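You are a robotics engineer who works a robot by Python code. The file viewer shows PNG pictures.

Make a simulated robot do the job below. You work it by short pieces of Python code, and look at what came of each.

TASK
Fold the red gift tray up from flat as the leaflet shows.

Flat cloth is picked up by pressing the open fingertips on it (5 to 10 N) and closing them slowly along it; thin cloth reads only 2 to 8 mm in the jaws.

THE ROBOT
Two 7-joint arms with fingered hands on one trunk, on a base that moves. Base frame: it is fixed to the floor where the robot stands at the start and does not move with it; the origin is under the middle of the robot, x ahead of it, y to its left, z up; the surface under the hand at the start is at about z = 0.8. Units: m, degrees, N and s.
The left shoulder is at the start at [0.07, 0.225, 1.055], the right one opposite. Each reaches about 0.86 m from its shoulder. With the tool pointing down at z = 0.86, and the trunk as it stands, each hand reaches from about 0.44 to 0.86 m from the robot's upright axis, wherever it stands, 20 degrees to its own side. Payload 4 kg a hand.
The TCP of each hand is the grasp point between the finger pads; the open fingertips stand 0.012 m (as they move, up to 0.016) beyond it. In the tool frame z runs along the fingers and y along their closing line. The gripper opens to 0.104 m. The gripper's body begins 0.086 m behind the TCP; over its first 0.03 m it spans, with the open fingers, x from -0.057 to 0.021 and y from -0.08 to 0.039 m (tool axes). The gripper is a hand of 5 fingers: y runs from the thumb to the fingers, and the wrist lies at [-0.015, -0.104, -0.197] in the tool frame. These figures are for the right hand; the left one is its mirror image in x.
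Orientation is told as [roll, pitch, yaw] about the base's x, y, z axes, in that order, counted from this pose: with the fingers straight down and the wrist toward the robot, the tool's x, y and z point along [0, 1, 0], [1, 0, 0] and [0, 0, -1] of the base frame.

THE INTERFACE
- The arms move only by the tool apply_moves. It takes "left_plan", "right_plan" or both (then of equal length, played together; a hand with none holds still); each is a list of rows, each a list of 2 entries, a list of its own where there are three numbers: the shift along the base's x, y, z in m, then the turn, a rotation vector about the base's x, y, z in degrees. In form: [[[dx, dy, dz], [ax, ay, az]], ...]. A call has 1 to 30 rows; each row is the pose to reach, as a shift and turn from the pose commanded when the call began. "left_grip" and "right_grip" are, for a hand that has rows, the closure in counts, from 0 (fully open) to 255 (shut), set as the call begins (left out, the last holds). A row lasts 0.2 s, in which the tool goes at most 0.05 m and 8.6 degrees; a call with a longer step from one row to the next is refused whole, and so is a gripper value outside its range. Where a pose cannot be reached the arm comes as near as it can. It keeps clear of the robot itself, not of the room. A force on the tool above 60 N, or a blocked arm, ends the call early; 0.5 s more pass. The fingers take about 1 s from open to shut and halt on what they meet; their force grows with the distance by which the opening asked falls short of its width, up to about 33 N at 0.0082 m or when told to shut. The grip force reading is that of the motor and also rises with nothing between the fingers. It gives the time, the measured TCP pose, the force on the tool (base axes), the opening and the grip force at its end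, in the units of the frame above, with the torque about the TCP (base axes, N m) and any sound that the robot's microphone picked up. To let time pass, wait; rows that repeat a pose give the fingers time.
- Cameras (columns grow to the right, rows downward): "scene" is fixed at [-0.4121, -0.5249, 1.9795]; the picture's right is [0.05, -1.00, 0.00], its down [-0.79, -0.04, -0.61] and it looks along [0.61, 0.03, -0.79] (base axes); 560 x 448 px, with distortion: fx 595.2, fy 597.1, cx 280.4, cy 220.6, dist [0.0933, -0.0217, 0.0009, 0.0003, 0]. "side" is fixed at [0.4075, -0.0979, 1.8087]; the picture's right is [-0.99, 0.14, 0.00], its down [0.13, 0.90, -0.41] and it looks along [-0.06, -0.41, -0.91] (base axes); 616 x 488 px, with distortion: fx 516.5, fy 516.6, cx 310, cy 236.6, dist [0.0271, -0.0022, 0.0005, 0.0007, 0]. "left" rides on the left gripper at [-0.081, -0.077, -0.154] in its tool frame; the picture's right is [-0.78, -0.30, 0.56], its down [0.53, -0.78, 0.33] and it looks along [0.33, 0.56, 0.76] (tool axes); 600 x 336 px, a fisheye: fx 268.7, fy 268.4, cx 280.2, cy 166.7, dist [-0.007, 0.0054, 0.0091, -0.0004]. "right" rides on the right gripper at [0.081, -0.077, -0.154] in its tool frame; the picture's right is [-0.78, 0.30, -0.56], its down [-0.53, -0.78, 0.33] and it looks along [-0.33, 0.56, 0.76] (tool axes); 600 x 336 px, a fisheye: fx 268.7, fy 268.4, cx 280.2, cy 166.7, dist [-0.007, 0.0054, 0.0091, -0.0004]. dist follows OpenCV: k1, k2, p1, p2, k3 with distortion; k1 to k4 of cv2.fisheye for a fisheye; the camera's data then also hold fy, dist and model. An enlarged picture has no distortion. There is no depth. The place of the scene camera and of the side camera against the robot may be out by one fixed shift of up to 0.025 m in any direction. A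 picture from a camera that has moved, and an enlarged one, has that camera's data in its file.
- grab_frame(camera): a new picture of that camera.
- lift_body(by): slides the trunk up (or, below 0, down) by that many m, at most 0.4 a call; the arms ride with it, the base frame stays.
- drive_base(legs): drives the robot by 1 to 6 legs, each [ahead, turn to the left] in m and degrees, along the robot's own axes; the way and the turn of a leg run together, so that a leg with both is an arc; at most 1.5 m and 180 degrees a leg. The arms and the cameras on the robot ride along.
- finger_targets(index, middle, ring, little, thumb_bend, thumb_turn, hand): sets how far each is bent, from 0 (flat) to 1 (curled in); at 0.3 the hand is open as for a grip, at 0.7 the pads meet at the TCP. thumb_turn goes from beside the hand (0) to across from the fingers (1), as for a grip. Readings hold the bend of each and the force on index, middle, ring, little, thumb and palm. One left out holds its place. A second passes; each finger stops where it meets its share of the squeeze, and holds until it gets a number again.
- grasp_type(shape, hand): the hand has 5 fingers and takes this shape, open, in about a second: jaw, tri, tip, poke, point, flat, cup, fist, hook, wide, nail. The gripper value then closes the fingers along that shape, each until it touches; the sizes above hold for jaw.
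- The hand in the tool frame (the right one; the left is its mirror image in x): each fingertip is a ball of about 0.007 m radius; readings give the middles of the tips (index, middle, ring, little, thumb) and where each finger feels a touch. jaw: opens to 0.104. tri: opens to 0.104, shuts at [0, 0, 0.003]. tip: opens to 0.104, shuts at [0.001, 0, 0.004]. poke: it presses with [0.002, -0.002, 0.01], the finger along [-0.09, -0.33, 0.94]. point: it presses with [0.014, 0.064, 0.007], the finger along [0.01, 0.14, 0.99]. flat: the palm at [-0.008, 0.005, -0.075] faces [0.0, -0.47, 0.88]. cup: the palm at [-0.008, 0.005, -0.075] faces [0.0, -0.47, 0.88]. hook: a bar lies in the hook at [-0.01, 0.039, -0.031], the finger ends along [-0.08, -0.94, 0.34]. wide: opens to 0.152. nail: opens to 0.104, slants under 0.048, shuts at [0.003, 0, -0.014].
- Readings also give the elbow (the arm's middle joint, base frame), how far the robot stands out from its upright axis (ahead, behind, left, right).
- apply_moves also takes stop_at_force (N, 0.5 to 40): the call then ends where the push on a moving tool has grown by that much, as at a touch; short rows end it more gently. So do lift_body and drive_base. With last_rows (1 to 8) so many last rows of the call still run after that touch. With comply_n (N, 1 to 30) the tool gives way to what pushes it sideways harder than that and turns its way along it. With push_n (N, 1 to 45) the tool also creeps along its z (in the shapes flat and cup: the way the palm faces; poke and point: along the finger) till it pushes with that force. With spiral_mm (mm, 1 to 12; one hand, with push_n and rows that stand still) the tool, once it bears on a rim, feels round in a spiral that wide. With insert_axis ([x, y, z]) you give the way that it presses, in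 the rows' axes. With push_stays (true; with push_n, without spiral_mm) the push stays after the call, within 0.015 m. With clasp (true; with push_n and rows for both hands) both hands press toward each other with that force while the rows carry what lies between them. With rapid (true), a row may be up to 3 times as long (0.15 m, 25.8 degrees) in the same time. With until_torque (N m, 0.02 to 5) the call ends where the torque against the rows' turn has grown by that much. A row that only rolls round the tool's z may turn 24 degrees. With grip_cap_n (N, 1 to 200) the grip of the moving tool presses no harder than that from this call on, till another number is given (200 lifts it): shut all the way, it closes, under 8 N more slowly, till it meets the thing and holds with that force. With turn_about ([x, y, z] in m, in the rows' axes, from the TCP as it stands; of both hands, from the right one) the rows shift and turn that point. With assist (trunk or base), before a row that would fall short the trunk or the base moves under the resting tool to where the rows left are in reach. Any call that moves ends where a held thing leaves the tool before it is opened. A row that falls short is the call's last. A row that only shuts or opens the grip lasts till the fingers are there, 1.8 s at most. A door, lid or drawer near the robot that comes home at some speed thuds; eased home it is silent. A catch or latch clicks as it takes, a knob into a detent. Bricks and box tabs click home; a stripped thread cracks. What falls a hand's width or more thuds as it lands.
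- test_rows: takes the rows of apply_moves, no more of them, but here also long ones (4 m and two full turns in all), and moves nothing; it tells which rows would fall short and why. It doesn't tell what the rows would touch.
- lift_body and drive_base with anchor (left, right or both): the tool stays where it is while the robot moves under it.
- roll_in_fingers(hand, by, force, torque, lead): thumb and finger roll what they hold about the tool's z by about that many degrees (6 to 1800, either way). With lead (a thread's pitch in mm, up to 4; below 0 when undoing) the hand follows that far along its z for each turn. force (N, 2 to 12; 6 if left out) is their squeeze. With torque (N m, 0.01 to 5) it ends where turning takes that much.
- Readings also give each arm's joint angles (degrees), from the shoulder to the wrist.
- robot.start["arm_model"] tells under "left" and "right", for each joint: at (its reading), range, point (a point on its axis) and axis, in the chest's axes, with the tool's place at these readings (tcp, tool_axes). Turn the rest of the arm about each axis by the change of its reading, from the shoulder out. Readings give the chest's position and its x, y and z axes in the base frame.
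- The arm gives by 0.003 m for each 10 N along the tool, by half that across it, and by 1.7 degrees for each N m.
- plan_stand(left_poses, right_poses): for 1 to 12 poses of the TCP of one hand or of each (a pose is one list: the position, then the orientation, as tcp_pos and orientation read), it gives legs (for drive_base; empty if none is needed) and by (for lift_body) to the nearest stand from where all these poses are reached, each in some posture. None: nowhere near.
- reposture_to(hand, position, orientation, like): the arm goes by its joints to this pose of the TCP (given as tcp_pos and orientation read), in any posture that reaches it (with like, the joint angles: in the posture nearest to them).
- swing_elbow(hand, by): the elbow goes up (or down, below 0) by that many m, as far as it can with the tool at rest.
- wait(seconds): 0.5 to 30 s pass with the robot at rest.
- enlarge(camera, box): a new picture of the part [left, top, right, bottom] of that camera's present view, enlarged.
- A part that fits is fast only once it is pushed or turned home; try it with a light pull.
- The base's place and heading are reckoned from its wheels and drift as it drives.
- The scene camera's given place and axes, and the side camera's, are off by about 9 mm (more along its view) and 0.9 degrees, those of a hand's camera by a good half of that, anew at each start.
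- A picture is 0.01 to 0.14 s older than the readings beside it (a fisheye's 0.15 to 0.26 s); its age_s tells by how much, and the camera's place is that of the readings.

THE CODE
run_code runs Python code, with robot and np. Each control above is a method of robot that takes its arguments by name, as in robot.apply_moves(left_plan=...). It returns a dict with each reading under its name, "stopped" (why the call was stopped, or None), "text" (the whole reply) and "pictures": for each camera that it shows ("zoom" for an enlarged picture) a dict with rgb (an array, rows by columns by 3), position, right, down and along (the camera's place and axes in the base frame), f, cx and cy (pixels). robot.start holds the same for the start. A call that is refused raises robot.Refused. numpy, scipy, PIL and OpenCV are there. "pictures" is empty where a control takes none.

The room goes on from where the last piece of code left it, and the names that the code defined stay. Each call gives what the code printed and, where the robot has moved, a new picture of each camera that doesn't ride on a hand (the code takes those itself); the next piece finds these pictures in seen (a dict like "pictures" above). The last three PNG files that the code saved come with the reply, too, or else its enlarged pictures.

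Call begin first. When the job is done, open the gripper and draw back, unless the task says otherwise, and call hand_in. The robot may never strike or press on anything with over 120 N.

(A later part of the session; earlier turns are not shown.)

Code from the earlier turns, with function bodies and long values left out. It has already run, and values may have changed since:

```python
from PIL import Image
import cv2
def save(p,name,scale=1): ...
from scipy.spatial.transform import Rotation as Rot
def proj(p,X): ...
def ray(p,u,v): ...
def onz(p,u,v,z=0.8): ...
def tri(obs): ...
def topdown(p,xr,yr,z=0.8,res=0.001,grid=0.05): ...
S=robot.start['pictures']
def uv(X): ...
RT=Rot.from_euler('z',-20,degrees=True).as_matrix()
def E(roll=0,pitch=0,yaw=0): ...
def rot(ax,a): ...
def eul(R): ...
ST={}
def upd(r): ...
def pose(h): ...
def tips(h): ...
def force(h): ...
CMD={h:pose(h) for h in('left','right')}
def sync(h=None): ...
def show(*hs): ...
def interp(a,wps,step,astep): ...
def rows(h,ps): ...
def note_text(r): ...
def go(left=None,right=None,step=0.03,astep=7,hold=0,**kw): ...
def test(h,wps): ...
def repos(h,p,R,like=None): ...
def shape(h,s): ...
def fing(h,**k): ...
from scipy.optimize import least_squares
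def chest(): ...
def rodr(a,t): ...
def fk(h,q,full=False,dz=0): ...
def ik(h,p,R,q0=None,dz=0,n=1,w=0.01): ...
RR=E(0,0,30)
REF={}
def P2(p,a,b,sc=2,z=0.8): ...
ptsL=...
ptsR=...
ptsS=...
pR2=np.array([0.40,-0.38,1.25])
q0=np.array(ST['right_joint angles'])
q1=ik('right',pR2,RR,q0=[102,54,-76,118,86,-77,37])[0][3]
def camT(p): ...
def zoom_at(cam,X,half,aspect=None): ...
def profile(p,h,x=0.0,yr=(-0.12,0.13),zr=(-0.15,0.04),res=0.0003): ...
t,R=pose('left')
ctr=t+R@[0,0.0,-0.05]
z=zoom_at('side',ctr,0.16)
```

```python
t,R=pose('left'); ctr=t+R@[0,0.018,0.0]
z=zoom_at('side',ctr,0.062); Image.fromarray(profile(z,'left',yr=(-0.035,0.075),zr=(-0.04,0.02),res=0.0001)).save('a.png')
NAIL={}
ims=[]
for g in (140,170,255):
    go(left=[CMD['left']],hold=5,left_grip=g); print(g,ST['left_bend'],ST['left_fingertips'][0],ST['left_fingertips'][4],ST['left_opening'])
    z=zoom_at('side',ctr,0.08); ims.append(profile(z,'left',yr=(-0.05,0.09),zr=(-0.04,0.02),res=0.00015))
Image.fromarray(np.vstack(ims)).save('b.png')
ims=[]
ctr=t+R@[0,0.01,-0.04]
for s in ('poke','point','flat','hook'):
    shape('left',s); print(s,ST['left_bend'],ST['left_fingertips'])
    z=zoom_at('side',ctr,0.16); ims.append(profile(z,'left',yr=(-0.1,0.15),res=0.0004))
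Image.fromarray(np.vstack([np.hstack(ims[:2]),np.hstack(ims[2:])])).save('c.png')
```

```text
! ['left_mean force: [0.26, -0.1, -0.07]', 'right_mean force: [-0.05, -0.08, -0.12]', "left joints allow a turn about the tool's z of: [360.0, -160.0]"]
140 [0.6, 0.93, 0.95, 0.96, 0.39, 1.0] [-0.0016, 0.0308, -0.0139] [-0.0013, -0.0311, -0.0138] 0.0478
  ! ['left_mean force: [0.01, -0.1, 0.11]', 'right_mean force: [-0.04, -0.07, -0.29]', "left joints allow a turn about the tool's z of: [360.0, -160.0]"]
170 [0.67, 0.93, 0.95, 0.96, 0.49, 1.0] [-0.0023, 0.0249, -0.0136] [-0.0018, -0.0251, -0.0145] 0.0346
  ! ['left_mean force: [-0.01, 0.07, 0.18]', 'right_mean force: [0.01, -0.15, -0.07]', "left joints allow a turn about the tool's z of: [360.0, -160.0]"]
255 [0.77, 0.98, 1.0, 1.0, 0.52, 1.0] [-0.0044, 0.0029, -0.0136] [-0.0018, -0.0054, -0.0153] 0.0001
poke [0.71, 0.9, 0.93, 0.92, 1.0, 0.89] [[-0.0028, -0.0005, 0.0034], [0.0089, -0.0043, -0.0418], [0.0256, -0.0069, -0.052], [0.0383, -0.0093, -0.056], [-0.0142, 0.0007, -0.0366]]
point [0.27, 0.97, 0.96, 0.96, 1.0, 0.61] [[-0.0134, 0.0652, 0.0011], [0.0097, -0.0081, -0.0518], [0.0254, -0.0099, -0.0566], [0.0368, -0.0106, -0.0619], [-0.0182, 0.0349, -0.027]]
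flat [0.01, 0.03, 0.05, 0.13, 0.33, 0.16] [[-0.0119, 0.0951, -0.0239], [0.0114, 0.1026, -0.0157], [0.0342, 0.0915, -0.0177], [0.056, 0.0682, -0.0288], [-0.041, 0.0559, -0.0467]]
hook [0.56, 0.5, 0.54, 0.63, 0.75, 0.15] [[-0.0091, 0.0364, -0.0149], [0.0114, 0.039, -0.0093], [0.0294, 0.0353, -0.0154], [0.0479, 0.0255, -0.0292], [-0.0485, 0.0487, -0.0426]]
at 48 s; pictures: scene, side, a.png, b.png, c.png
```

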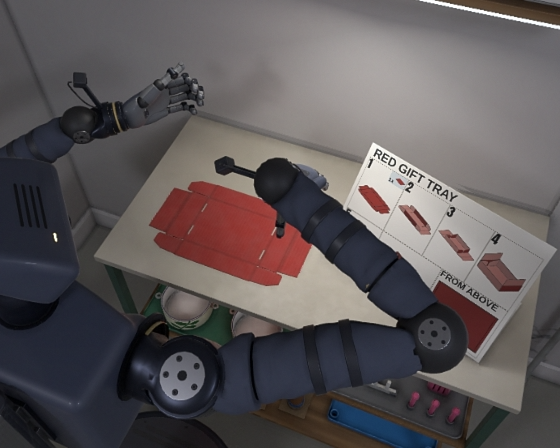

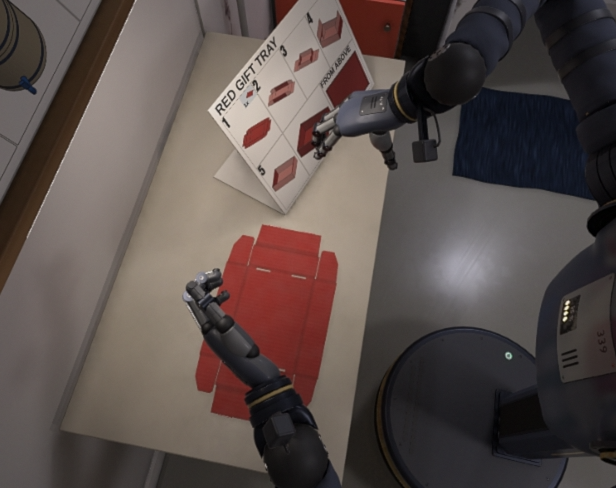

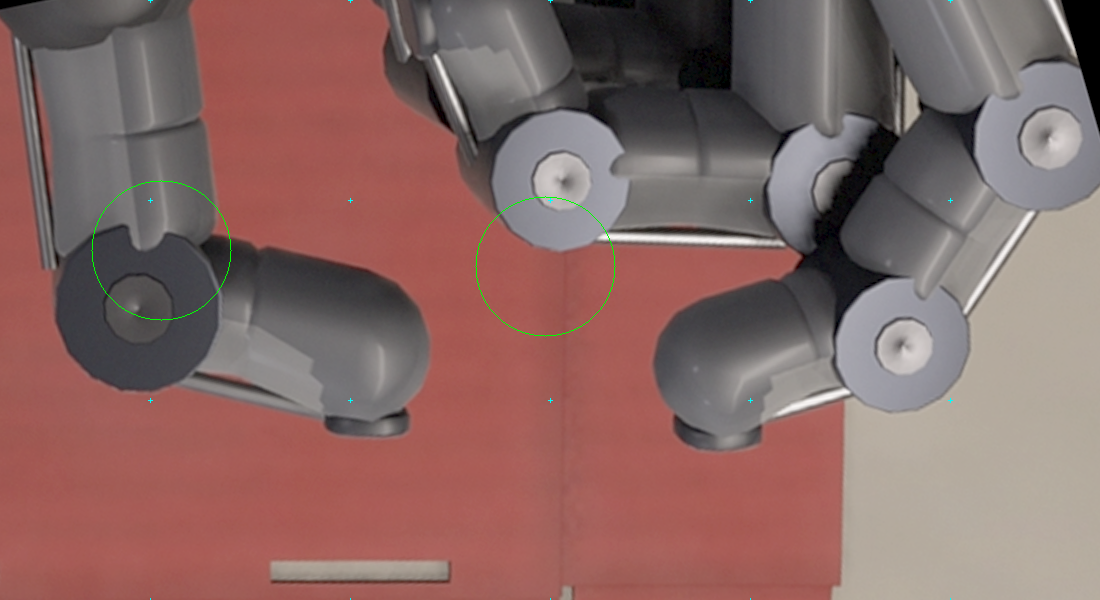

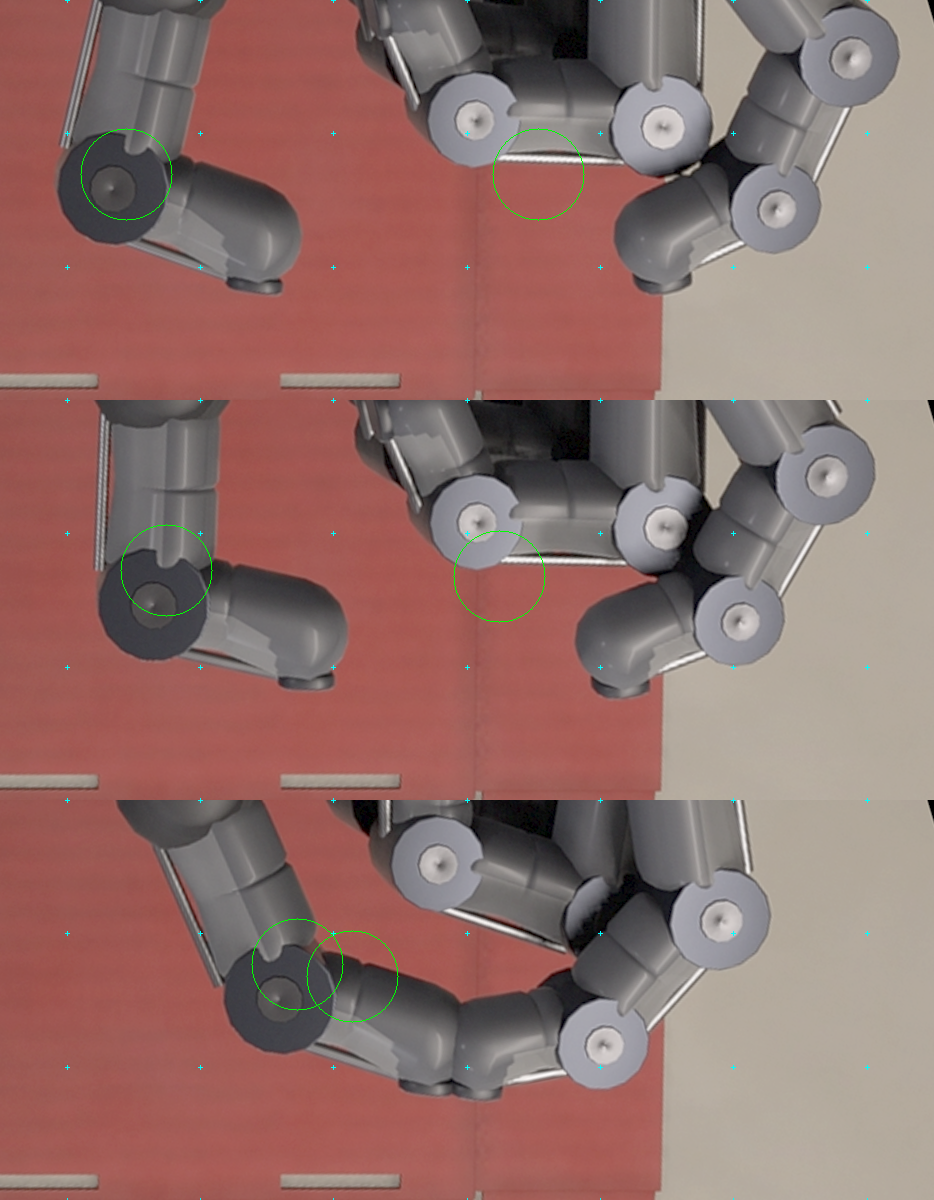

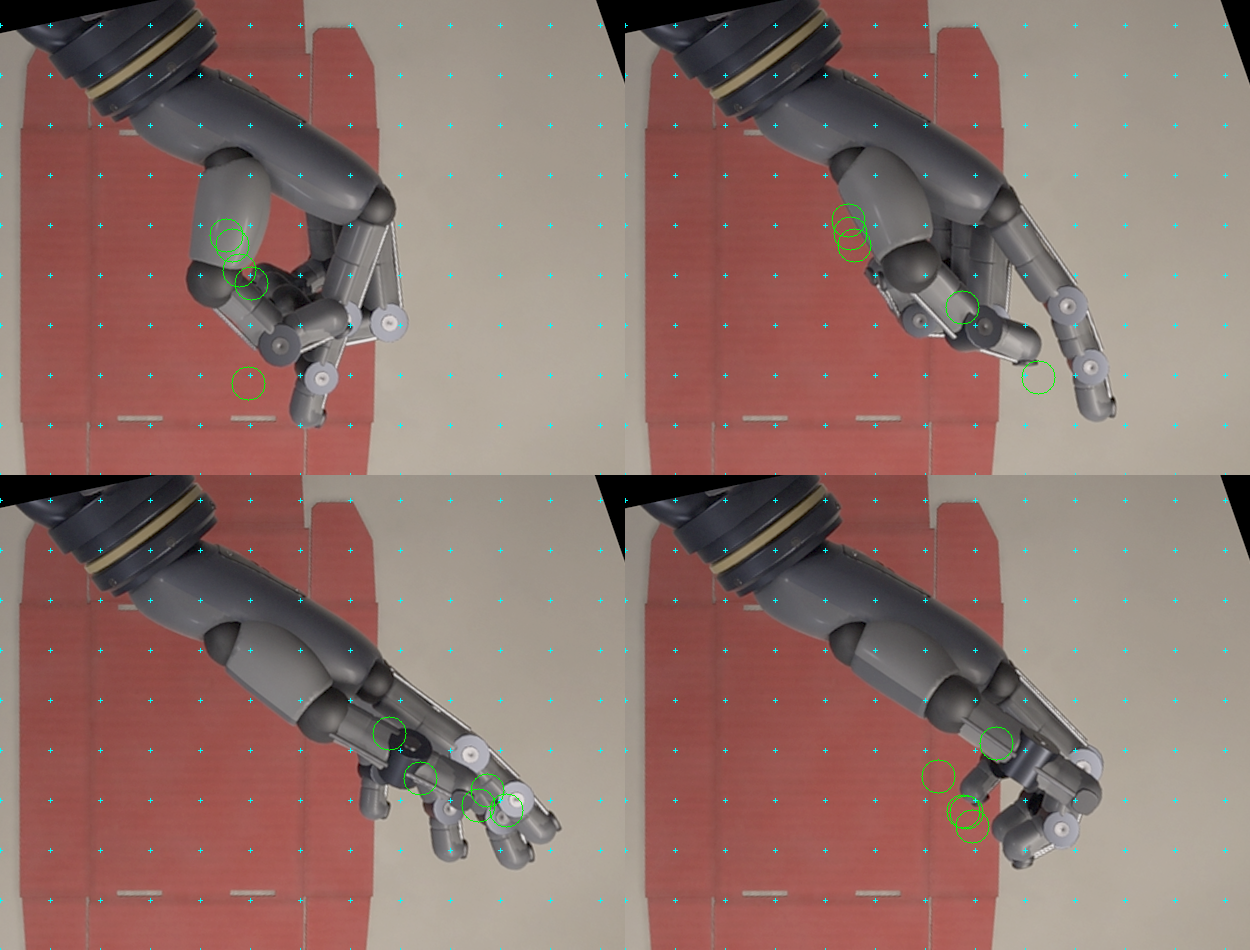

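```python
QUIET=('turn about the tool','mean force')
def note_text(r):
    t=[l for l in r['text'].split('\n') if l.split(':')[0] not in robot.start and not any(q in l for q in QUIET)]
    if t: print('  !',t)
def tipoff(h,i=0): return np.array(ST[h+'_fingertips'][i])
def TP(h,X,R,i=0,off=None):
    o=tipoff(h,i) if off is None else np.array(off)
    return (np.array(X,float)-R@o,R)
def rel(h,d): return (CMD[h][0]+np.array(d,float),CMD[h][1])
def meanF(h,t=0.6):
    r=upd(robot.wait(seconds=t)); return RT.T@np.array(r.get(h+'_mean force',r[h+'_wrist_force']))
shape('left','point')
CAL=[]
def calshot(h,i=0):
    X=tips(h)[i].copy()
    CAL.append((X,zoom_at('side',X,0.10),zoom_at('scene',X,0.14)))
Rc=E(0,-15,-50)
go(left=[((0.5,-0.05,1.1),E(-45,0,-20)),TP('left',(0.70,-0.05,0.95),Rc),TP('left',(0.70,-0.05,0.835),Rc)]); show('left')
r=go(left=[rel('left',(0,0,-0.045))],step=0.002,stop_at_force=2); print(r['text'])
print(meanF('left')); show('left'); calshot('left')
save(CAL[-1][1],'a.png'); save(CAL[-1][2],'b.png')
```

```text
left p [0.67   0.0058 0.8182] e [ -0.2 -14.9 -50.1] F [-0.2 -0.2  0.5] ff [0.1, 0.0, 0.0, 0.0, 0.0, 0.1] q [53.8, 27.6, -51.9, 48.2, 96.8, -45.4, -58.1] idx [ 0.6973 -0.0491  0.834 ] th [ 0.6712 -0.024   0.8531]
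  ! ['left_touch: [[-0.0132, 0.0617, 0.0053], -, -, -, -]', "stopped in row 17 (left hand): the force on the tool changed by as much as was asked; the commanded pose now lies on the row's line, as far along as the tool got"]
STOPPED stopped in row 17 (left hand): the force on the tool changed by as much as was asked; the commanded pose now lies on the row's line, as far along as the tool got
clock: 58.6
left_tcp_pos: [0.6326, -0.2235, 0.7896]
left_orientation: [-0.2, -15.1, -70.0]
left_wrist_force: [-0.4, -0.3, 1.3]
left_torque: [-0.08, -0.03, 0.01]
left_opening: 0.0001
left_gripper_force: 0.0
left_shape: point
left_bend: [0.28, 1.0, 1.0, 1.0, 0.98, 0.87]
left_finger forces: [1.6, 0.1, 0.0, 0.0, 0.0, 0.0]
left_fingertips: [[-0.0144, 0.0625, -0.0009], [0.0101, -0.0069, -0.0576], [0.0246, -0.0099, -0.0629], [0.0368, -0.01, -0.0672], [-0.0183, 0.0318, -0.0276]]
left_touch: [[-0.0132, 0.0617, 0.0053], -, -, -, -]
left_joint angles: [52.5, 24.4, -49.7, 41.9, 98.4, -45.1, -64.8]
left_elbow: [0.3276, 0.0591, 1.0254]
right_tcp_pos: [0.2571, -0.519, 1.1198]
right_orientation: [-0.2, 0.0, -20.3]
right_wrist_force: [-0.6, 0.2, 0.4]
right_torque: [0.01, 0.01, 0.01]
right_opening: 0.1035
right_gripper_force: 0.0
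right_shape: jaw
right_bend: [0.3, 0.3, 0.3, 0.3, 0.3, 0.97]
right_finger forces: [0.0, 0.1, 0.1, 0.1, 0.0, 0.1]
right_fingertips: [[0.0058, 0.0575, 0.0025], [-0.0114, 0.0588, 0.0032], [-0.028, 0.0585, -0.0002], [-0.0422, 0.0569, -0.0187], [0.0005, -0.0593, 0.0024]]
right_joint angles: [111.6, 63.3, -89.4, 130.3, 76.0, -84.6, 67.6]
right_elbow: [-0.062, -0.7117, 1.2626]
left joints allow a turn about the tool's z of: [10.0, -10.0]
trunk travel left (down, up): [-0.697, 0.243]
robot x, y, heading: [-0.0952, -0.1545, -20.4]
stands out: [0.755, 0.27, 0.423, 0.574]
chest position: [-0.0958, -0.1557, 1.2023]
chest axes: [[0.9382, -0.346, 0.0002], [0.346, 0.9382, 0.0001], [-0.0002, 0.0, 1.0]]
stopped in row 17 (left hand): the force on the tool changed by as much as was asked; the commanded pose now lies on the row's line, as far along as the tool got
[ 0.27430724 -0.19813011  1.71      ]
left p [0.6711 0.0063 0.7897] e [ -0.2 -15.1 -49.9] F [0.1 0.4 1.8] ff [1.5, 0.1, 0.0, 0.0, 0.1, 0.0] q [52.5, 24.4, -49.7, 41.9, 98.4, -45.1, -64.7] idx [ 0.6988 -0.0489  0.8069] th [ 0.6723 -0.0234  0.8247]
at 59 s; pictures: scene, side, a.png, b.png
```

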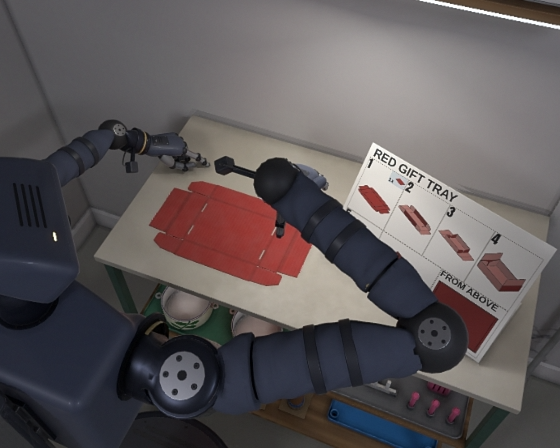

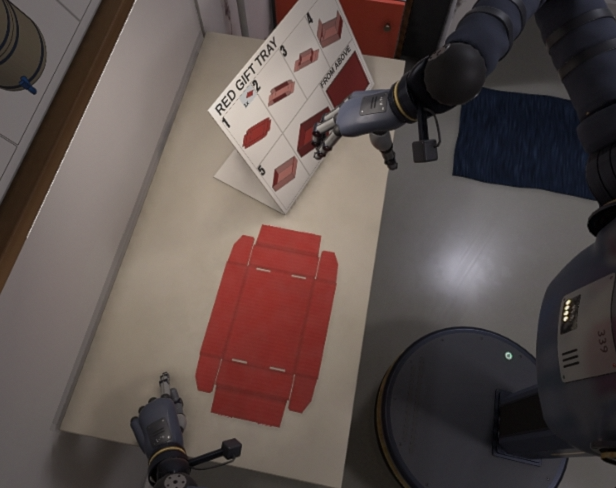

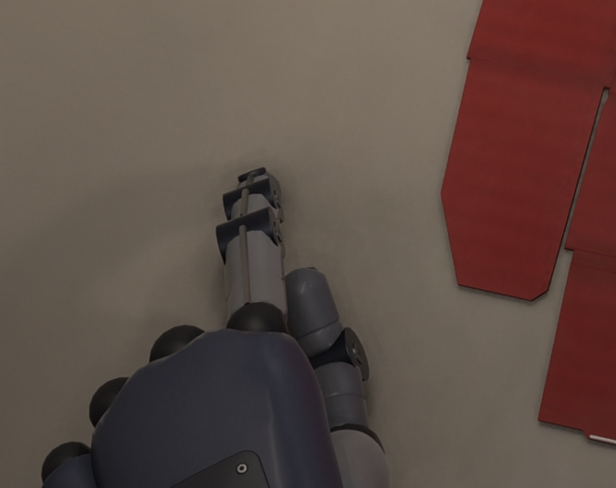

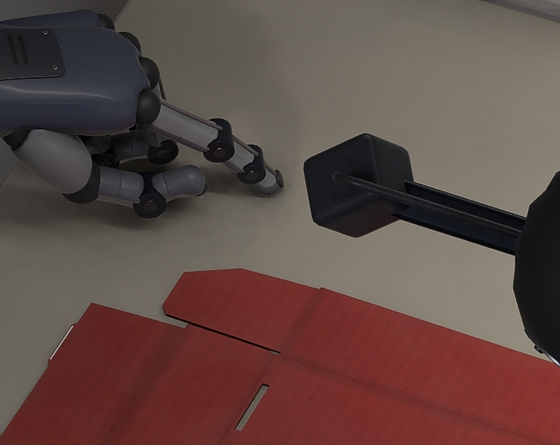

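```python
go(left=[rel('left',(0,0,0.10))])
shape('left','tip')
go(right=[((0.40,-0.42,1.2),E(0,0,0)),((0.28,-0.60,1.2),E(0,0,-20))])
Rc=E(-55,0,0)
CAL=[]
def calshot(h):
    for i in (0,4):
        X=tips(h)[i].copy()
        CAL.append((X,zoom_at('side',X+[0.018,-0.014,0],0.095),zoom_at('scene',X+[0,0.015,0],0.09)))
for X in [(0.62,-0.05,0.85),(0.62,-0.32,0.85),(0.45,-0.32,0.85),(0.45,-0.05,0.85),(0.54,-0.2,0.98)]:
    go(left=[(np.array(X)+[0,0,0.03],Rc),(X,Rc)],hold=3); calshot('left')
def sheet(k):
    tiles=[]
    for X,a,b in CAL:
        p=(a,b)[k]; c=proj(p,X+([0.018,-0.014,0],[0,0.015,0])[k]); c=np.round(c).astype(int)
        im=np.pad(np.asarray(p['rgb']),((100,100),(100,100),(0,0)))[c[1]-75+100:c[1]+75+100,c[0]-75+100:c[0]+75+100]
        im=cv2.resize((255*(im/255.)**0.6).astype(np.uint8),None,fx=2,fy=2,interpolation=cv2.INTER_CUBIC)
        tiles.append(im)
    return np.vstack([np.hstack(tiles[0::2]),np.hstack(tiles[1::2])])
Image.fromarray(sheet(0)).save('a.png'); Image.fromarray(sheet(1)).save('b.png')
```

```text
at 78 s; pictures: scene, side, a.png, b.png
```

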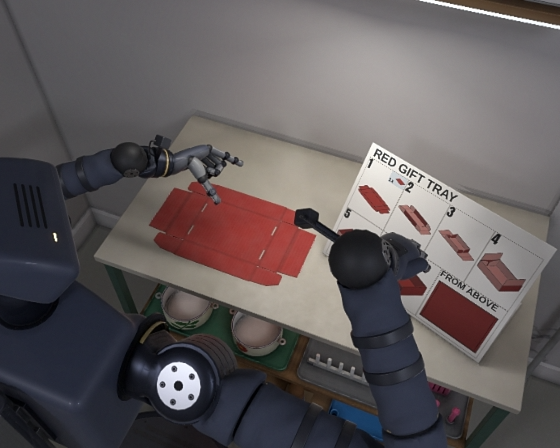

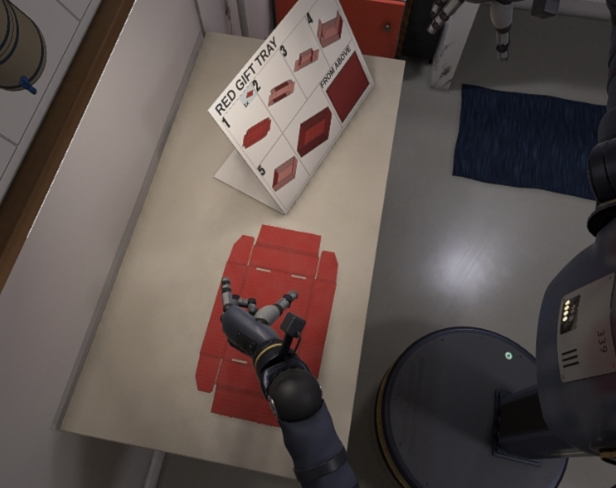

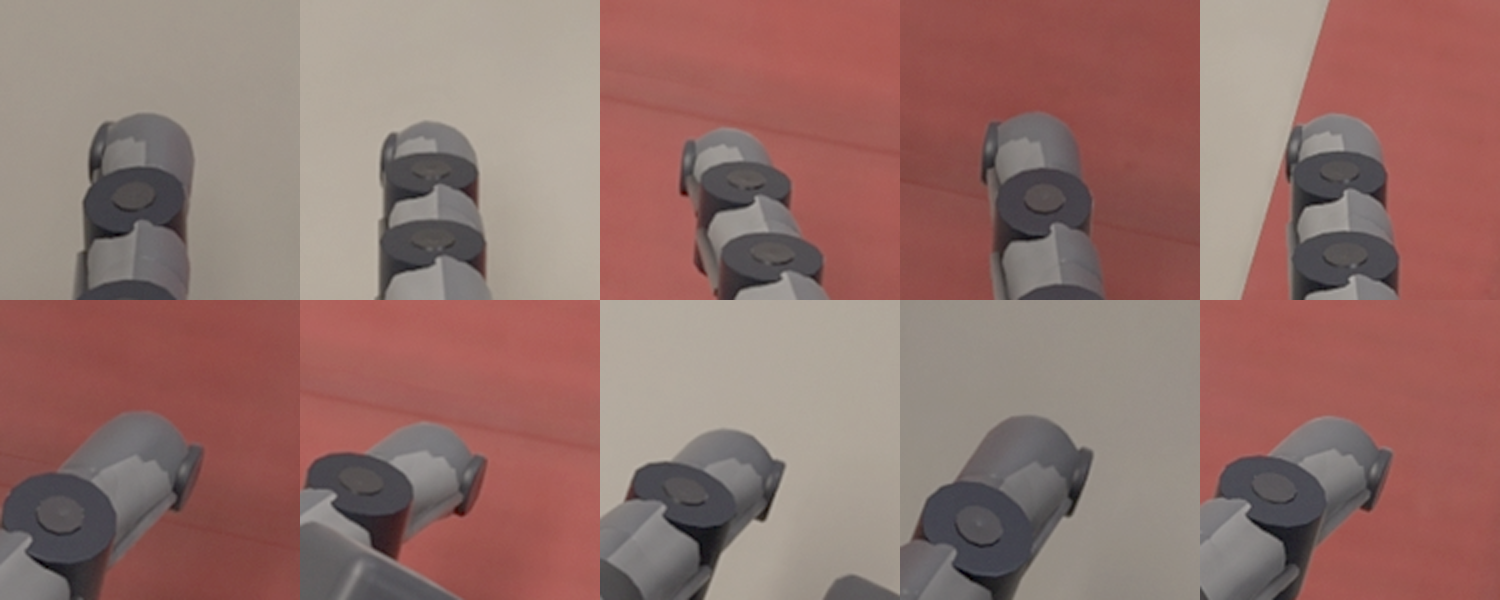

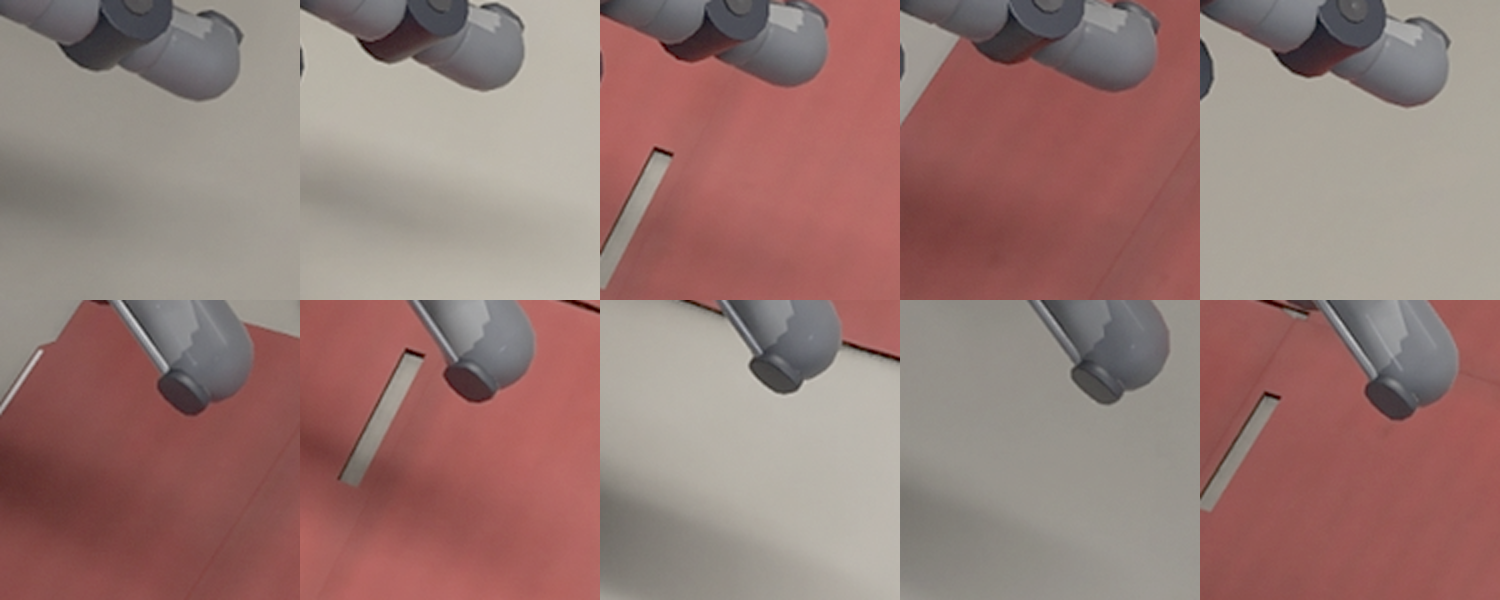

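```python
sideI=[(148,157),(432,164),(727,169),(1036,156),(1339,156)]; sideT=[(139,460),(425,468),(725,476),(1028,464),(1329,465)]
scI=[(200,59),(483,50),(787,45),(1115,50),(1408,66)]; scT=[(207,356),(489,343),(794,334),(1122,344),(1412,361)]
OBS=[]
for j,(X,a,b) in enumerate(CAL):
    for k,(p,lst) in enumerate(((a,(sideI,sideT)),(b,(scI,scT)))):
        c=np.round(proj(p,X+([0.018,-0.014,0],[0,0.015,0])[k])).astype(int)
        s=np.array(lst[j%2][j//2],float)-[300*(j//2),300*(j%2)]
        OBS.append((k,p,X,c-75+(s+.5)/2-.5))
def corr(p,x):
    q=dict(p); Rr=Rot.from_rotvec(x[3:6]).as_matrix(); q['position']=p['position']+x[:3]
    for k in('right','down','along'): q[k]=Rr@p[k]
    return q
pairs=[('sideL',ptsL['farwallL'],ptsS['farwallL']),('sideL',ptsL['farcrL'],ptsS['farcrL']),('sideL',ptsL['nearcrL'],ptsS['nearcrL']),('sideL',ptsL['nearwallL'],ptsS['nearwallL']),('sideL',ptsL['flapF'],ptsS['flapLF']),('sideL',ptsL['flapN'],ptsS['flapLN']),('sideR',ptsR['nearcrR'],ptsS['nearcrR']),('sideR',ptsR['nearwallR'],ptsS['nearwallR']),('sideR',ptsR['flapF'],ptsS['flapRF']),('sideR',ptsR['flapN'],ptsS['flapRN'])]
h2=lambda v:((v[0]+.5)/2-.5,(v[1]+.5)/2-.5)
def resid(x):
    o=[]
    for k,p,X,u in OBS:
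        q=corr(p,x[6*k:6*k+6]); o+=list((proj(q,X)-u)/q['f']*np.linalg.norm(X-q['position'])*1000)
    for n,a,b in pairs:
        o+=list(1000*(onz(corr(camT(REF[n]),x[:6]),*h2(a),0.8015)-onz(corr(camT(REF['scene']),x[6:]),*h2(b),0.8015))[:2])
    return np.r_[o,x[0:3]/0.03,x[3:6]/0.025,x[6:9]/0.03,x[9:12]/0.025]
o=least_squares(resid,np.zeros(12)); CC={'side':o.x[:6],'scene':o.x[6:]}
print(o.x.round(4)); print(o.fun[:40].reshape(-1,4).round(1)); print(o.fun[40:60].round(1))
def cal(p,cam): return corr(camT(p),CC[cam]) if cam in CC else camT(p)
for n,pts in(('sideL',ptsL),('sideR',ptsR)):
    for k,v in pts.items(): print(n,k,onz(cal(REF[n],'side'),*h2(v),0.8015).round(4))
for k in('e1','e2'): print(k,onz(cal(REF['scene'],'scene'),*h2(ptsS[k]),0.8).round(4))
for n,(a,b) in dict(BL=(62,431),FR=(405,60),F=(346,470)).items(): print(n,onz(cal(S['side'],'side'),a,b).round(3))
print('FL',onz(cal(S['scene'],'scene'),94,257).round(3))
```

```text
[-0.02    0.0143  0.0066 -0.001   0.0009 -0.0003 -0.0217 -0.0071  0.0203
 -0.0083  0.0084 -0.0055]
[[-1.   0.4 -0.  -1. ]
 [-0.4 -0.3  0.5 -0.9]
 [ 1.1  0.8 -0.6  0.1]
 [ 1.3 -0.  -0.1  0.4]
 [ 0.7 -0.   0.5 -0.2]
 [ 0.4 -1.3  1.2  0.1]
 [-0.4  0.3  0.1 -0.4]
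 [ 0.2 -1.   0.8 -0.4]
 [-0.   1.5 -1.3 -0.3]
 [ 0.6 -0.  -0.5 -0.1]]
[-0.3  0.5 -0.8 -0.5 -0.2 -1.3  0.2  0.5 -0.   0.  -0.3  0.2 -0.7  1.2
  0.1  0.2 -0.3 -0.9 -0.1 -0.3]
sideL farwallL [ 0.6503 -0.102   0.8015]
sideL farcrL [ 0.6049 -0.102   0.8015]
sideL nearcrL [ 0.4603 -0.102   0.8015]
sideL nearwallL [ 0.4142 -0.102   0.8015]
sideL endtopF [ 0.6041 -0.0525  0.8015]
sideL endtopN [ 0.4603 -0.0527  0.8015]
sideL flapF [ 0.5979 -0.0025  0.8015]
sideL flapN [ 0.4661 -0.0029  0.8015]
sideL earFt [ 0.6328 -0.0354  0.8015]
sideL earFb [ 0.6093 -0.0356  0.8015]
sideL earFm [ 0.646  -0.0603  0.8015]
sideL earNt [ 0.4316 -0.0356  0.8015]
sideL earNb [ 0.4549 -0.0353  0.8015]
sideL earNm [ 0.4187 -0.0599  0.8015]
sideL s1a [ 0.5854 -0.1063  0.8015]
sideL s1b [ 0.5549 -0.1028  0.8015]
sideL s2a [ 0.5096 -0.1063  0.8015]
sideL s2b [ 0.4794 -0.1029  0.8015]
sideL tabF [ 0.5702 -0.001   0.8015]
sideL tabN [ 0.4943 -0.0011  0.8015]
sideR farwallR [ 0.6507 -0.2998  0.8015]
sideR farcrR [ 0.6048 -0.3004  0.8015]
sideR nearcrR [ 0.4596 -0.3     0.8015]
sideR nearwallR [ 0.4147 -0.3004  0.8015]
sideR endtopF [ 0.6043 -0.3498  0.8015]
sideR endtopN [ 0.4607 -0.3495  0.8015]
sideR flapF [ 0.5984 -0.3997  0.8015]
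sideR flapN [ 0.4669 -0.3997  0.8015]
sideR earFt [ 0.6333 -0.3668  0.8015]
sideR earNt [ 0.4317 -0.3668  0.8015]
sideR s1a [ 0.5854 -0.2995  0.8015]
sideR s1b [ 0.5554 -0.2957  0.8015]
sideR s2a [ 0.5096 -0.2995  0.8015]
sideR s2b [ 0.4795 -0.2956  0.8015]
sideR leaf [ 0.5536 -0.4326  0.8015]
e1 [ 0.3394 -0.0516  0.8   ]
e2 [ 0.346  -0.3425  0.8   ]
BL [0.855 0.082 0.8  ]
FR [ 0.354 -0.927  0.8  ]
F [0.334 0.042 0.8  ]
FL [0.334 0.069 0.8  ]
at 78 s; pictures: none, as the robot has not moved
```

```python
def zoom_at(cam,X,half):
    p=camT(robot.grab_frame(camera=cam)['pictures'][cam]) if cam in('left','right') else cal(S[cam],cam)
    c=proj(p,np.array(X,float)); H,W=p['rgb'].shape[:2]
    hw=half*p['f']/np.linalg.norm(np.array(X)-p['position']); hh=hw*H/W
    b=[c[0]-hw,c[1]-hh,c[0]+hw,c[1]+hh]
    b=[int(round(max(b[0],0))),int(round(max(b[1],0))),int(round(min(b[2],W))),int(round(min(b[3],H)))]
    return cal(robot.enlarge(camera=cam,box=b)['pictures']['zoom'],cam)
# ---- box model
BOX=dict(c=np.array([0.5324,-0.2011]),yaw=0.0,wF=0,wN=0,eFL=0,eFR=0,eNL=0,eNR=0,endL=0,endR=0,flL=0,flR=0)
Wa,Lb,Hs,He,Ts,Hf=0.0724,0.099,0.0457,0.0492,0.005,0.0455
def B2T(X,b=None):
    b=b or BOX; return np.asarray(X,float)@rot('z',b['yaw']).T+[b['c'][0],b['c'][1],0.8]
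def T2B(X,b=None):
    b=b or BOX; return (np.asarray(X,float)-[b['c'][0],b['c'][1],0.8])@rot('z',b['yaw'])
def panels(b=None):
    b=b or BOX; P={}; z0=0.001; ez=np.array([0,0,1.])
    P['base']=np.array([[Wa,Lb,z0],[Wa,-Lb,z0],[-Wa,-Lb,z0],[-Wa,Lb,z0]])
    for n,s in(('F',1),('N',-1)):
        t=np.radians(b['w'+n]); d=np.array([s*np.cos(t),0,np.sin(t)]); nn=np.array([-s*np.sin(t),0,np.cos(t)]); o=np.array([s*Wa,0,z0])
        P['w'+n]=np.array([o+[0,Lb,0],o+[0,Lb,0]+d*Hs,o+[0,-Lb,0]+d*Hs,o+[0,-Lb,0]])
        for m,k in(('L',1),('R',-1)):
            e=np.radians(b['e'+n+m]); g=np.array([0,k,0])*np.cos(e)+nn*np.sin(e); o2=o+[0,k*Lb,0]
            P['e'+n+m]=np.array([o2+g*x+d*y for x,y in((0,.001),(.063,.001),(.0665,.0047),(.0665,.028),(.042,.0415),(0,.0445))])
    for m,k in(('L',1),('R',-1)):
        dd=lambda t:np.array([0,k*np.cos(np.radians(t)),np.sin(np.radians(t))])
        o=np.array([0,k*Lb,z0]); o1=o+dd(b['end'+m])*He; o2=o1+dd(b['end'+m]+b['fl'+m]/2)*Ts; o3=o2+dd(b['end'+m]+b['fl'+m])*Hf
        ex=np.array([1.,0,0])
        P['end'+m]=np.array([o+ex*.0718,o1+ex*.0718,o1-ex*.0718,o-ex*.0718])
        P['fl'+m]=np.array([o2+ex*.0658,o3+ex*.0658,o3-ex*.0658,o2-ex*.0658])
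    return {k:B2T(v,b) for k,v in P.items()}
def bright(p,sc=1.6,g=0.7):
    im=cv2.resize(np.asarray(p['rgb']).astype(np.uint8),None,fx=sc,fy=sc,interpolation=cv2.INTER_CUBIC)
    return np.ascontiguousarray((255*(im/255.)**g).astype(np.uint8))
def overlay(p,sc=1.6,b=None,model=True):
    im=bright(p,sc)
    if model:
        for k,v in panels(b).items():
            for q in (proj(p,v)+.5)*sc-.5: cv2.circle(im,tuple(np.round(q).astype(int)),2,(0,255,0),-1)
    return im
PIC={}
def look(*specs,model=True,sc=1.6):
    for (cam,X,half),n in zip(specs,'abc'):
        p=zoom_at(cam,X,half); PIC[n]=(p,sc); Image.fromarray(overlay(p,sc,model=model)).save(n+'.png')
def px(n,a,b): p,sc=PIC[n]; return (p,(a+.5)/sc-.5,(b+.5)/sc-.5)
def ctr(z=0.02,a=0,b=0): return B2T([a,b,z])
# ---- hand model (left frame, mirrored for right)
def caps(h,ps=None,q=None):
    p,R=ps or pose(h); m=1 if h=='left' else -1; C=[]
    ft=np.array(ST[h+'_fingertips'])*[m,1,1]
    def two(a,t,l1,l2,sg):
        d=t-a; L=np.linalg.norm(d); L=min(L,l1+l2-1e-4); x=(l1*l1-l2*l2+L*L)/(2*L); hh=np.sqrt(max(l1*l1-x*x,0)); e=d/np.linalg.norm(d)
        n=np.array([0,e[2],-e[1]]); n/=np.linalg.norm(n); return a+e*x+sg*n*hh
    for i,(a,l1,l2) in enumerate((([-.007,.033,-.078],.047,.036),([.011,.035,-.078],.05,.041),([.028,.03,-.08],.048,.039),([.043,.022,-.085],.04,.032))):
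        a=np.array(a); k=two(a,ft[i],l1,l2,1); C+=[('f%d'%i,a,k,.009),('f%d'%i,k,ft[i],.008),('palm',a,np.array([.015+(a[0]-.018)*.6,-.05,-.122]),.016)]
    a=np.array([-.005,-.025,-.095]); k=two(a,ft[4],.046,.058,-1); C+=[('thumb',a,k,.016),('thumb',k,ft[4],.009)]
    C+=[('wrist',np.array([.015,-.062,-.138]),np.array([.015,-.104,-.197]),.042),('cam',np.array([-.083,-.08,-.16]),np.array([-.087,-.087,-.17]),.026),('cam',np.array([-.085,-.085,-.168]),np.array([.0,-.085,-.168]),.012)]
    C=[(n,p+R@(a*[m,1,1]),p+R@(b*[m,1,1]),r) for n,a,b,r in C]
    if q is not None:
        pts=fk(h,q,True)[2]; C+=[('fore',pts[5],pts[3],.05),('upper',pts[3],pts[1],.055)]
    return C
def cpts(C):
    P=[];Rr=[];N=[]
    for n,a,b,r in C:
        k=max(2,int(np.linalg.norm(b-a)/0.004)+1); P+=list(np.linspace(a,b,k)); Rr+=[r]*k; N+=[n]*k
    return np.array(P),np.array(Rr),N
def quadpts(v,d=0.004):
    v=np.array(v); out=[]
    for i in range(1,len(v)-1):
        a,b,c=v[0],v[i],v[i+1]; n=int(max(np.linalg.norm(b-a),np.linalg.norm(c-a))/d)+1
        out+=[a+(b-a)*s/n+(c-a)*t/n for s in range(n+1) for t in range(n+1-s)]
    return np.array(out)
from scipy.spatial import cKDTree
lv=lambda n,a,b:tri([(cal(S['scene'],'scene'),*a),(cal(S['side'],'side'),*b)])[0]
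LTL,LBL,LBR=lv('TL',(373,143),(208,107)),lv('BL',(324,252),(284,213)),lv('BR',(480,362),(375,85)); print(LTL,LBL,LBR)
LFT=onz(cal(S['side'],'side'),213,176)
LEAF=cKDTree(np.vstack([quadpts([LBL,LTL,LTL+LBR-LBL,LBR],0.01),quadpts([LBL,LFT,LFT+LBR-LBL,LBR],0.01)]))
def clear(left=None,right=None,arms=True,box=False,b=None):
    o={}; D={}
    for h,ps in(('left',left),('right',right)):
        q=None
        if arms: q=ST[h+'_joint angles'] if ps is None else ik(h,*ps)[0][3]
        D[h]=cpts(caps(h,ps,q)); P,Rr,N=D[h]
        d=LEAF.query(P)[0]-Rr; i=d.argmin(); o[h+'-leaf']=(N[i],round(d[i],3))
        if box and ps is not None:
            for k,v in panels(b).items():
                d=cKDTree(quadpts(v,0.003)).query(P)[0]-Rr
                for nm in sorted(set(N)):
                    dm=d[np.array(N)==nm].min()
                    if dm<0.006: o[h[0]+':'+nm+'-'+k]=round(float(dm),3)
    d=np.linalg.norm(D['left'][0][:,None]-D['right'][0][None],axis=2)-D['left'][1][:,None]-D['right'][1][None]
    i,j=np.unravel_index(d.argmin(),d.shape); o['hands']=(D['left'][2][i],D['right'][2][j],round(d[i,j],3))
    return str(o).replace('np.float64','')
go(left=[((0.525,-0.155,0.95),E(0,0,-90))],left_grip=130,hold=3); print(ST['left_fingertips'])
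shape('right','nail'); go(right=[CMD['right']],hold=6,right_grip=140); print(ST['right_bend'],ST['right_fingertips'])
fing('right',thumb_turn=0.3,thumb_bend=0.2); print(ST['right_bend'],ST['right_fingertips'])
HL=(np.array([0.525,-0.155,0.812]),E(0,0,-90))
for X in((0.662,-0.25,0.809),(0.61,-0.25,0.84),(0.585,-0.25,0.84)):
    print(clear(HL,TP('right',X,E(0,0,0))))
```

```text
[ 0.69340159 -0.4820376   1.06918156] [ 0.5571185  -0.43493862  0.80421237] [ 0.41880337 -0.8301456   0.80572275]
[[0.0004, 0.0325, 0.0043], [0.0094, -0.0046, -0.0469], [0.0244, -0.0074, -0.0553], [0.0374, -0.0079, -0.0624], [0.0006, -0.0325, 0.0032]]
[0.6, 0.93, 0.95, 0.96, 0.39, 1.0] [[0.0003, 0.0311, -0.0143], [-0.0097, -0.0042, -0.0472], [-0.0248, -0.0075, -0.0552], [-0.0363, -0.0079, -0.0617], [0.0016, -0.0306, -0.0151]]
[0.6, 0.93, 0.95, 0.96, 0.38, 0.91] [[0.0003, 0.0311, -0.0143], [-0.0097, -0.0042, -0.0472], [-0.0248, -0.0075, -0.0552], [-0.0363, -0.0079, -0.0617], [0.0201, -0.0626, -0.0011]]
{'left-leaf': ('f0', (0.24)), 'right-leaf': ('palm', (0.147)), 'hands': ('wrist', 'cam', (0.004))}
{'left-leaf': ('f0', (0.24)), 'right-leaf': ('palm', (0.142)), 'hands': ('palm', 'thumb', (0.018))}
{'left-leaf': ('f0', (0.24)), 'right-leaf': ('palm', (0.143)), 'hands': ('palm', 'thumb', (0.021))}
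at 86 s; pictures: scene, side
```

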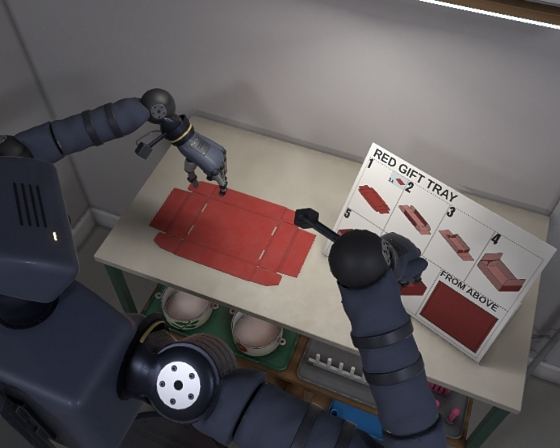

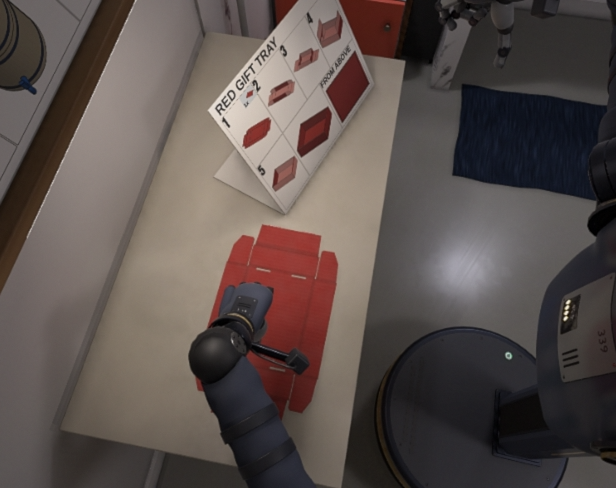

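```python
upd(robot.wait(seconds=1)); print(ST['right_bend'],ST['right_fingertips'][4])
for tt,tb in((0.0,0.2),(0.0,0.5),(0.0,0.8),(0.5,0.8),(0.5,1.0),(1.0,1.0),(0.0,0.0)):
    r=fing('right',thumb_turn=tt,thumb_bend=tb); print(tt,tb,ST['right_bend'],ST['right_fingertips'][0],ST['right_fingertips'][4],ST['right_finger forces'])
```

```text
[0.6, 0.93, 0.95, 0.96, 0.27, 0.51] [0.069, -0.0636, -0.0225]
0.0 0.2 [0.6, 0.93, 0.95, 0.96, 0.29, 0.04] [0.0003, 0.0311, -0.0143] [0.1076, -0.0392, -0.0795] [0.0, 0.0, 0.0, 0.1, 0.1, 0.0]
0.0 0.5 [0.6, 0.93, 0.95, 0.96, 0.46, 0.06] [0.0003, 0.0311, -0.0143] [0.1011, -0.0057, -0.0713] [0.0, 0.0, 0.0, 0.1, 0.0, 0.1]
0.0 0.8 [0.6, 0.93, 0.95, 0.96, 0.81, 0.07] [0.0003, 0.0311, -0.0143] [0.0772, 0.0287, -0.0564] [0.0, 0.0, 0.1, 0.0, 0.0, 0.0]
0.5 0.8 [0.6, 0.93, 0.95, 0.96, 0.82, 0.22] [0.0003, 0.0311, -0.0143] [0.0629, 0.0162, -0.0279] [0.1, 0.0, 0.0, 0.0, 0.1, 0.0]
0.5 1.0 [0.6, 0.93, 0.95, 0.96, 1.0, 0.51] [0.0003, 0.0311, -0.0143] [0.0326, 0.038, -0.0401] [0.1, 0.1, 0.1, 0.0, 0.0, 0.0]
1.0 1.0 [0.6, 0.93, 0.95, 0.96, 1.0, 0.92] [0.0003, 0.0311, -0.0143] [0.0116, 0.0358, -0.0336] [0.0, 0.0, 0.1, 0.0, 0.0, 0.0]
0.0 0.0 [0.6, 0.93, 0.95, 0.96, 0.06, 0.6] [0.0003, 0.0311, -0.0143] [0.0587, -0.0738, -0.0212] [0.1, 0.0, 0.1, 0.1, 0.0, 0.0]
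at 94 s; pictures: scene, side
```

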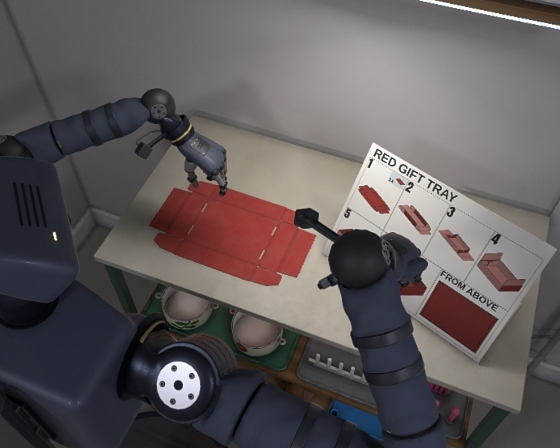

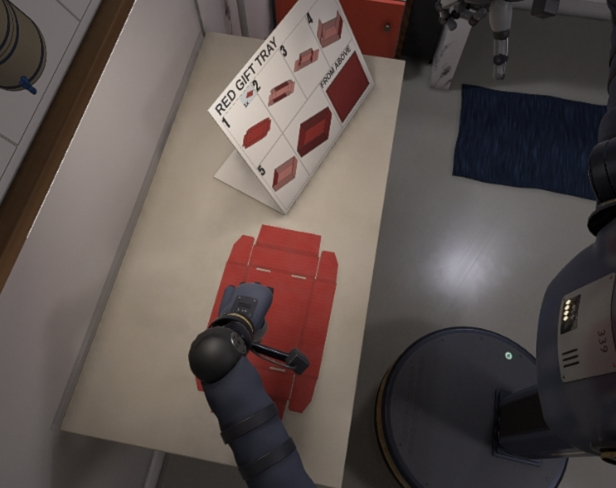

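```python
shape('right','nail'); go(right=[CMD['right']],hold=9,right_grip=135); print(ST['right_bend'],ST['right_fingertips'])
HL=(np.array([0.515,-0.148,0.812]),E(0,0,-90))
Rn=E(0,4,10)
for X in((0.662,-0.258,0.809),(0.64,-0.258,0.835),(0.61,-0.258,0.84),(0.585,-0.258,0.84)):
    print(clear(HL,TP('right',X,Rn)))
go(left=[(HL[0]+[0,0,0.012],E(0,-1,-90))])
go(left=[rel('left',(0,0,-0.02))],step=0.002,stop_at_force=2)
r=go(left=[CMD['left']],hold=6,push_n=8,push_stays=True); show('left'); print(r['text'])
```

```text
[0.59, 0.93, 0.95, 0.96, 0.38, 1.0] [[0.0002, 0.0317, -0.0129], [-0.0097, -0.0042, -0.0472], [-0.0245, -0.0069, -0.0564], [-0.0364, -0.0081, -0.0621], [0.0013, -0.0321, -0.0142]]
{'left-leaf': ('f0', (0.248)), 'right-leaf': ('wrist', (0.129)), 'hands': ('palm', 'cam', (0.029))}
{'left-leaf': ('f0', (0.248)), 'right-leaf': ('palm', (0.137)), 'hands': ('wrist', 'cam', (0.047))}
{'left-leaf': ('f0', (0.248)), 'right-leaf': ('palm', (0.135)), 'hands': ('wrist', 'cam', (0.054))}
{'left-leaf': ('f0', (0.248)), 'right-leaf': ('palm', (0.135)), 'hands': ('palm', 'palm', (0.054))}
  ! ["stopped in row 6 (left hand): the force on the tool changed by as much as was asked; the commanded pose now lies on the row's line, as far along as the tool got"]
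STOPPED stopped in row 6 (left hand): the force on the tool changed by as much as was asked; the commanded pose now lies on the row's line, as far along as the tool got
  ! ['left_still pressing with: 8', 'left_touch: [-, -, -, -, [-0.0041, -0.0371, 0.0108]]']
left p [ 0.5159 -0.1479  0.814 ] e [  0.3  -0.4 -90.1] F [-1.3  0.6  7.3] ff [0.0, 0.0, 0.0, 0.0, 7.3, 0.0] q [58.1, 24.3, -71.4, 72.5, 90.9, -60.4, -54.6] idx [ 0.5163 -0.1804  0.8099] th [ 0.5161 -0.1138  0.8104]
clock: 104.1
left_tcp_pos: [0.4342, -0.3154, 0.814]
left_orientation: [0.3, -0.4, -110.1]
left_wrist_force: [-1.0, 1.0, 7.3]
left_mean force: [-0.64, 0.42, 6.93]
left_still pressing with: 8
left_torque: [0.26, -0.06, 0.02]
left_opening: 0.0513
left_gripper_force: 0.1
left_shape: tip
left_bend: [0.5, 0.93, 0.95, 0.96, 0.5, 1.0]
left_finger forces: [0.0, 0.0, 0.0, 0.0, 7.3, 0.0]
left_fingertips: [[0.0004, 0.0325, 0.0043], [0.0094, -0.0046, -0.0469], [0.0244, -0.0074, -0.0553], [0.0374, -0.0079, -0.0624], [0.0001, -0.0341, 0.0034]]
left_touch: [-, -, -, -, [-0.0041, -0.0371, 0.0108]]
left_joint angles: [58.1, 24.3, -71.4, 72.5, 90.9, -60.4, -54.6]
left_elbow: [0.3389, 0.0518, 1.0464]
right_tcp_pos: [0.0567, -0.6606, 1.1995]
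right_orientation: [-0.2, 0.0, -40.1]
right_wrist_force: [0.6, 0.2, 0.3]
right_mean force: [-0.04, 0.04, -0.09]
right_torque: [0.03, -0.02, -0.02]
right_opening: 0.0493
right_gripper_force: 0.1
right_shape: nail
right_bend: [0.59, 0.93, 0.95, 0.96, 0.38, 1.0]
right_finger forces: [0.1, 0.0, 0.0, 0.0, 0.0, 0.0]
right_fingertips: [[0.0002, 0.0317, -0.0129], [-0.0097, -0.0042, -0.0472], [-0.0245, -0.0069, -0.0564], [-0.0364, -0.0081, -0.0621], [0.0013, -0.0321, -0.0142]]
right_joint angles: [126.5, 98.2, -74.9, 131.9, 90.6, -108.7, 48.1]
right_elbow: [-0.245, -0.6917, 1.1894]
left joints allow a turn about the tool's z of: [70.0, -220.0]
trunk travel left (down, up): [-0.698, 0.242]
robot x, y, heading: [-0.0952, -0.1545, -20.4]
stands out: [0.62, 0.27, 0.421, 0.623]
chest position: [-0.0983, -0.1556, 1.2023]
chest axes: [[0.9382, -0.346, 0.0008], [0.346, 0.9382, 0.0002], [-0.0008, 0.0001, 1.0]]
at 104 s; pictures: scene, side
```

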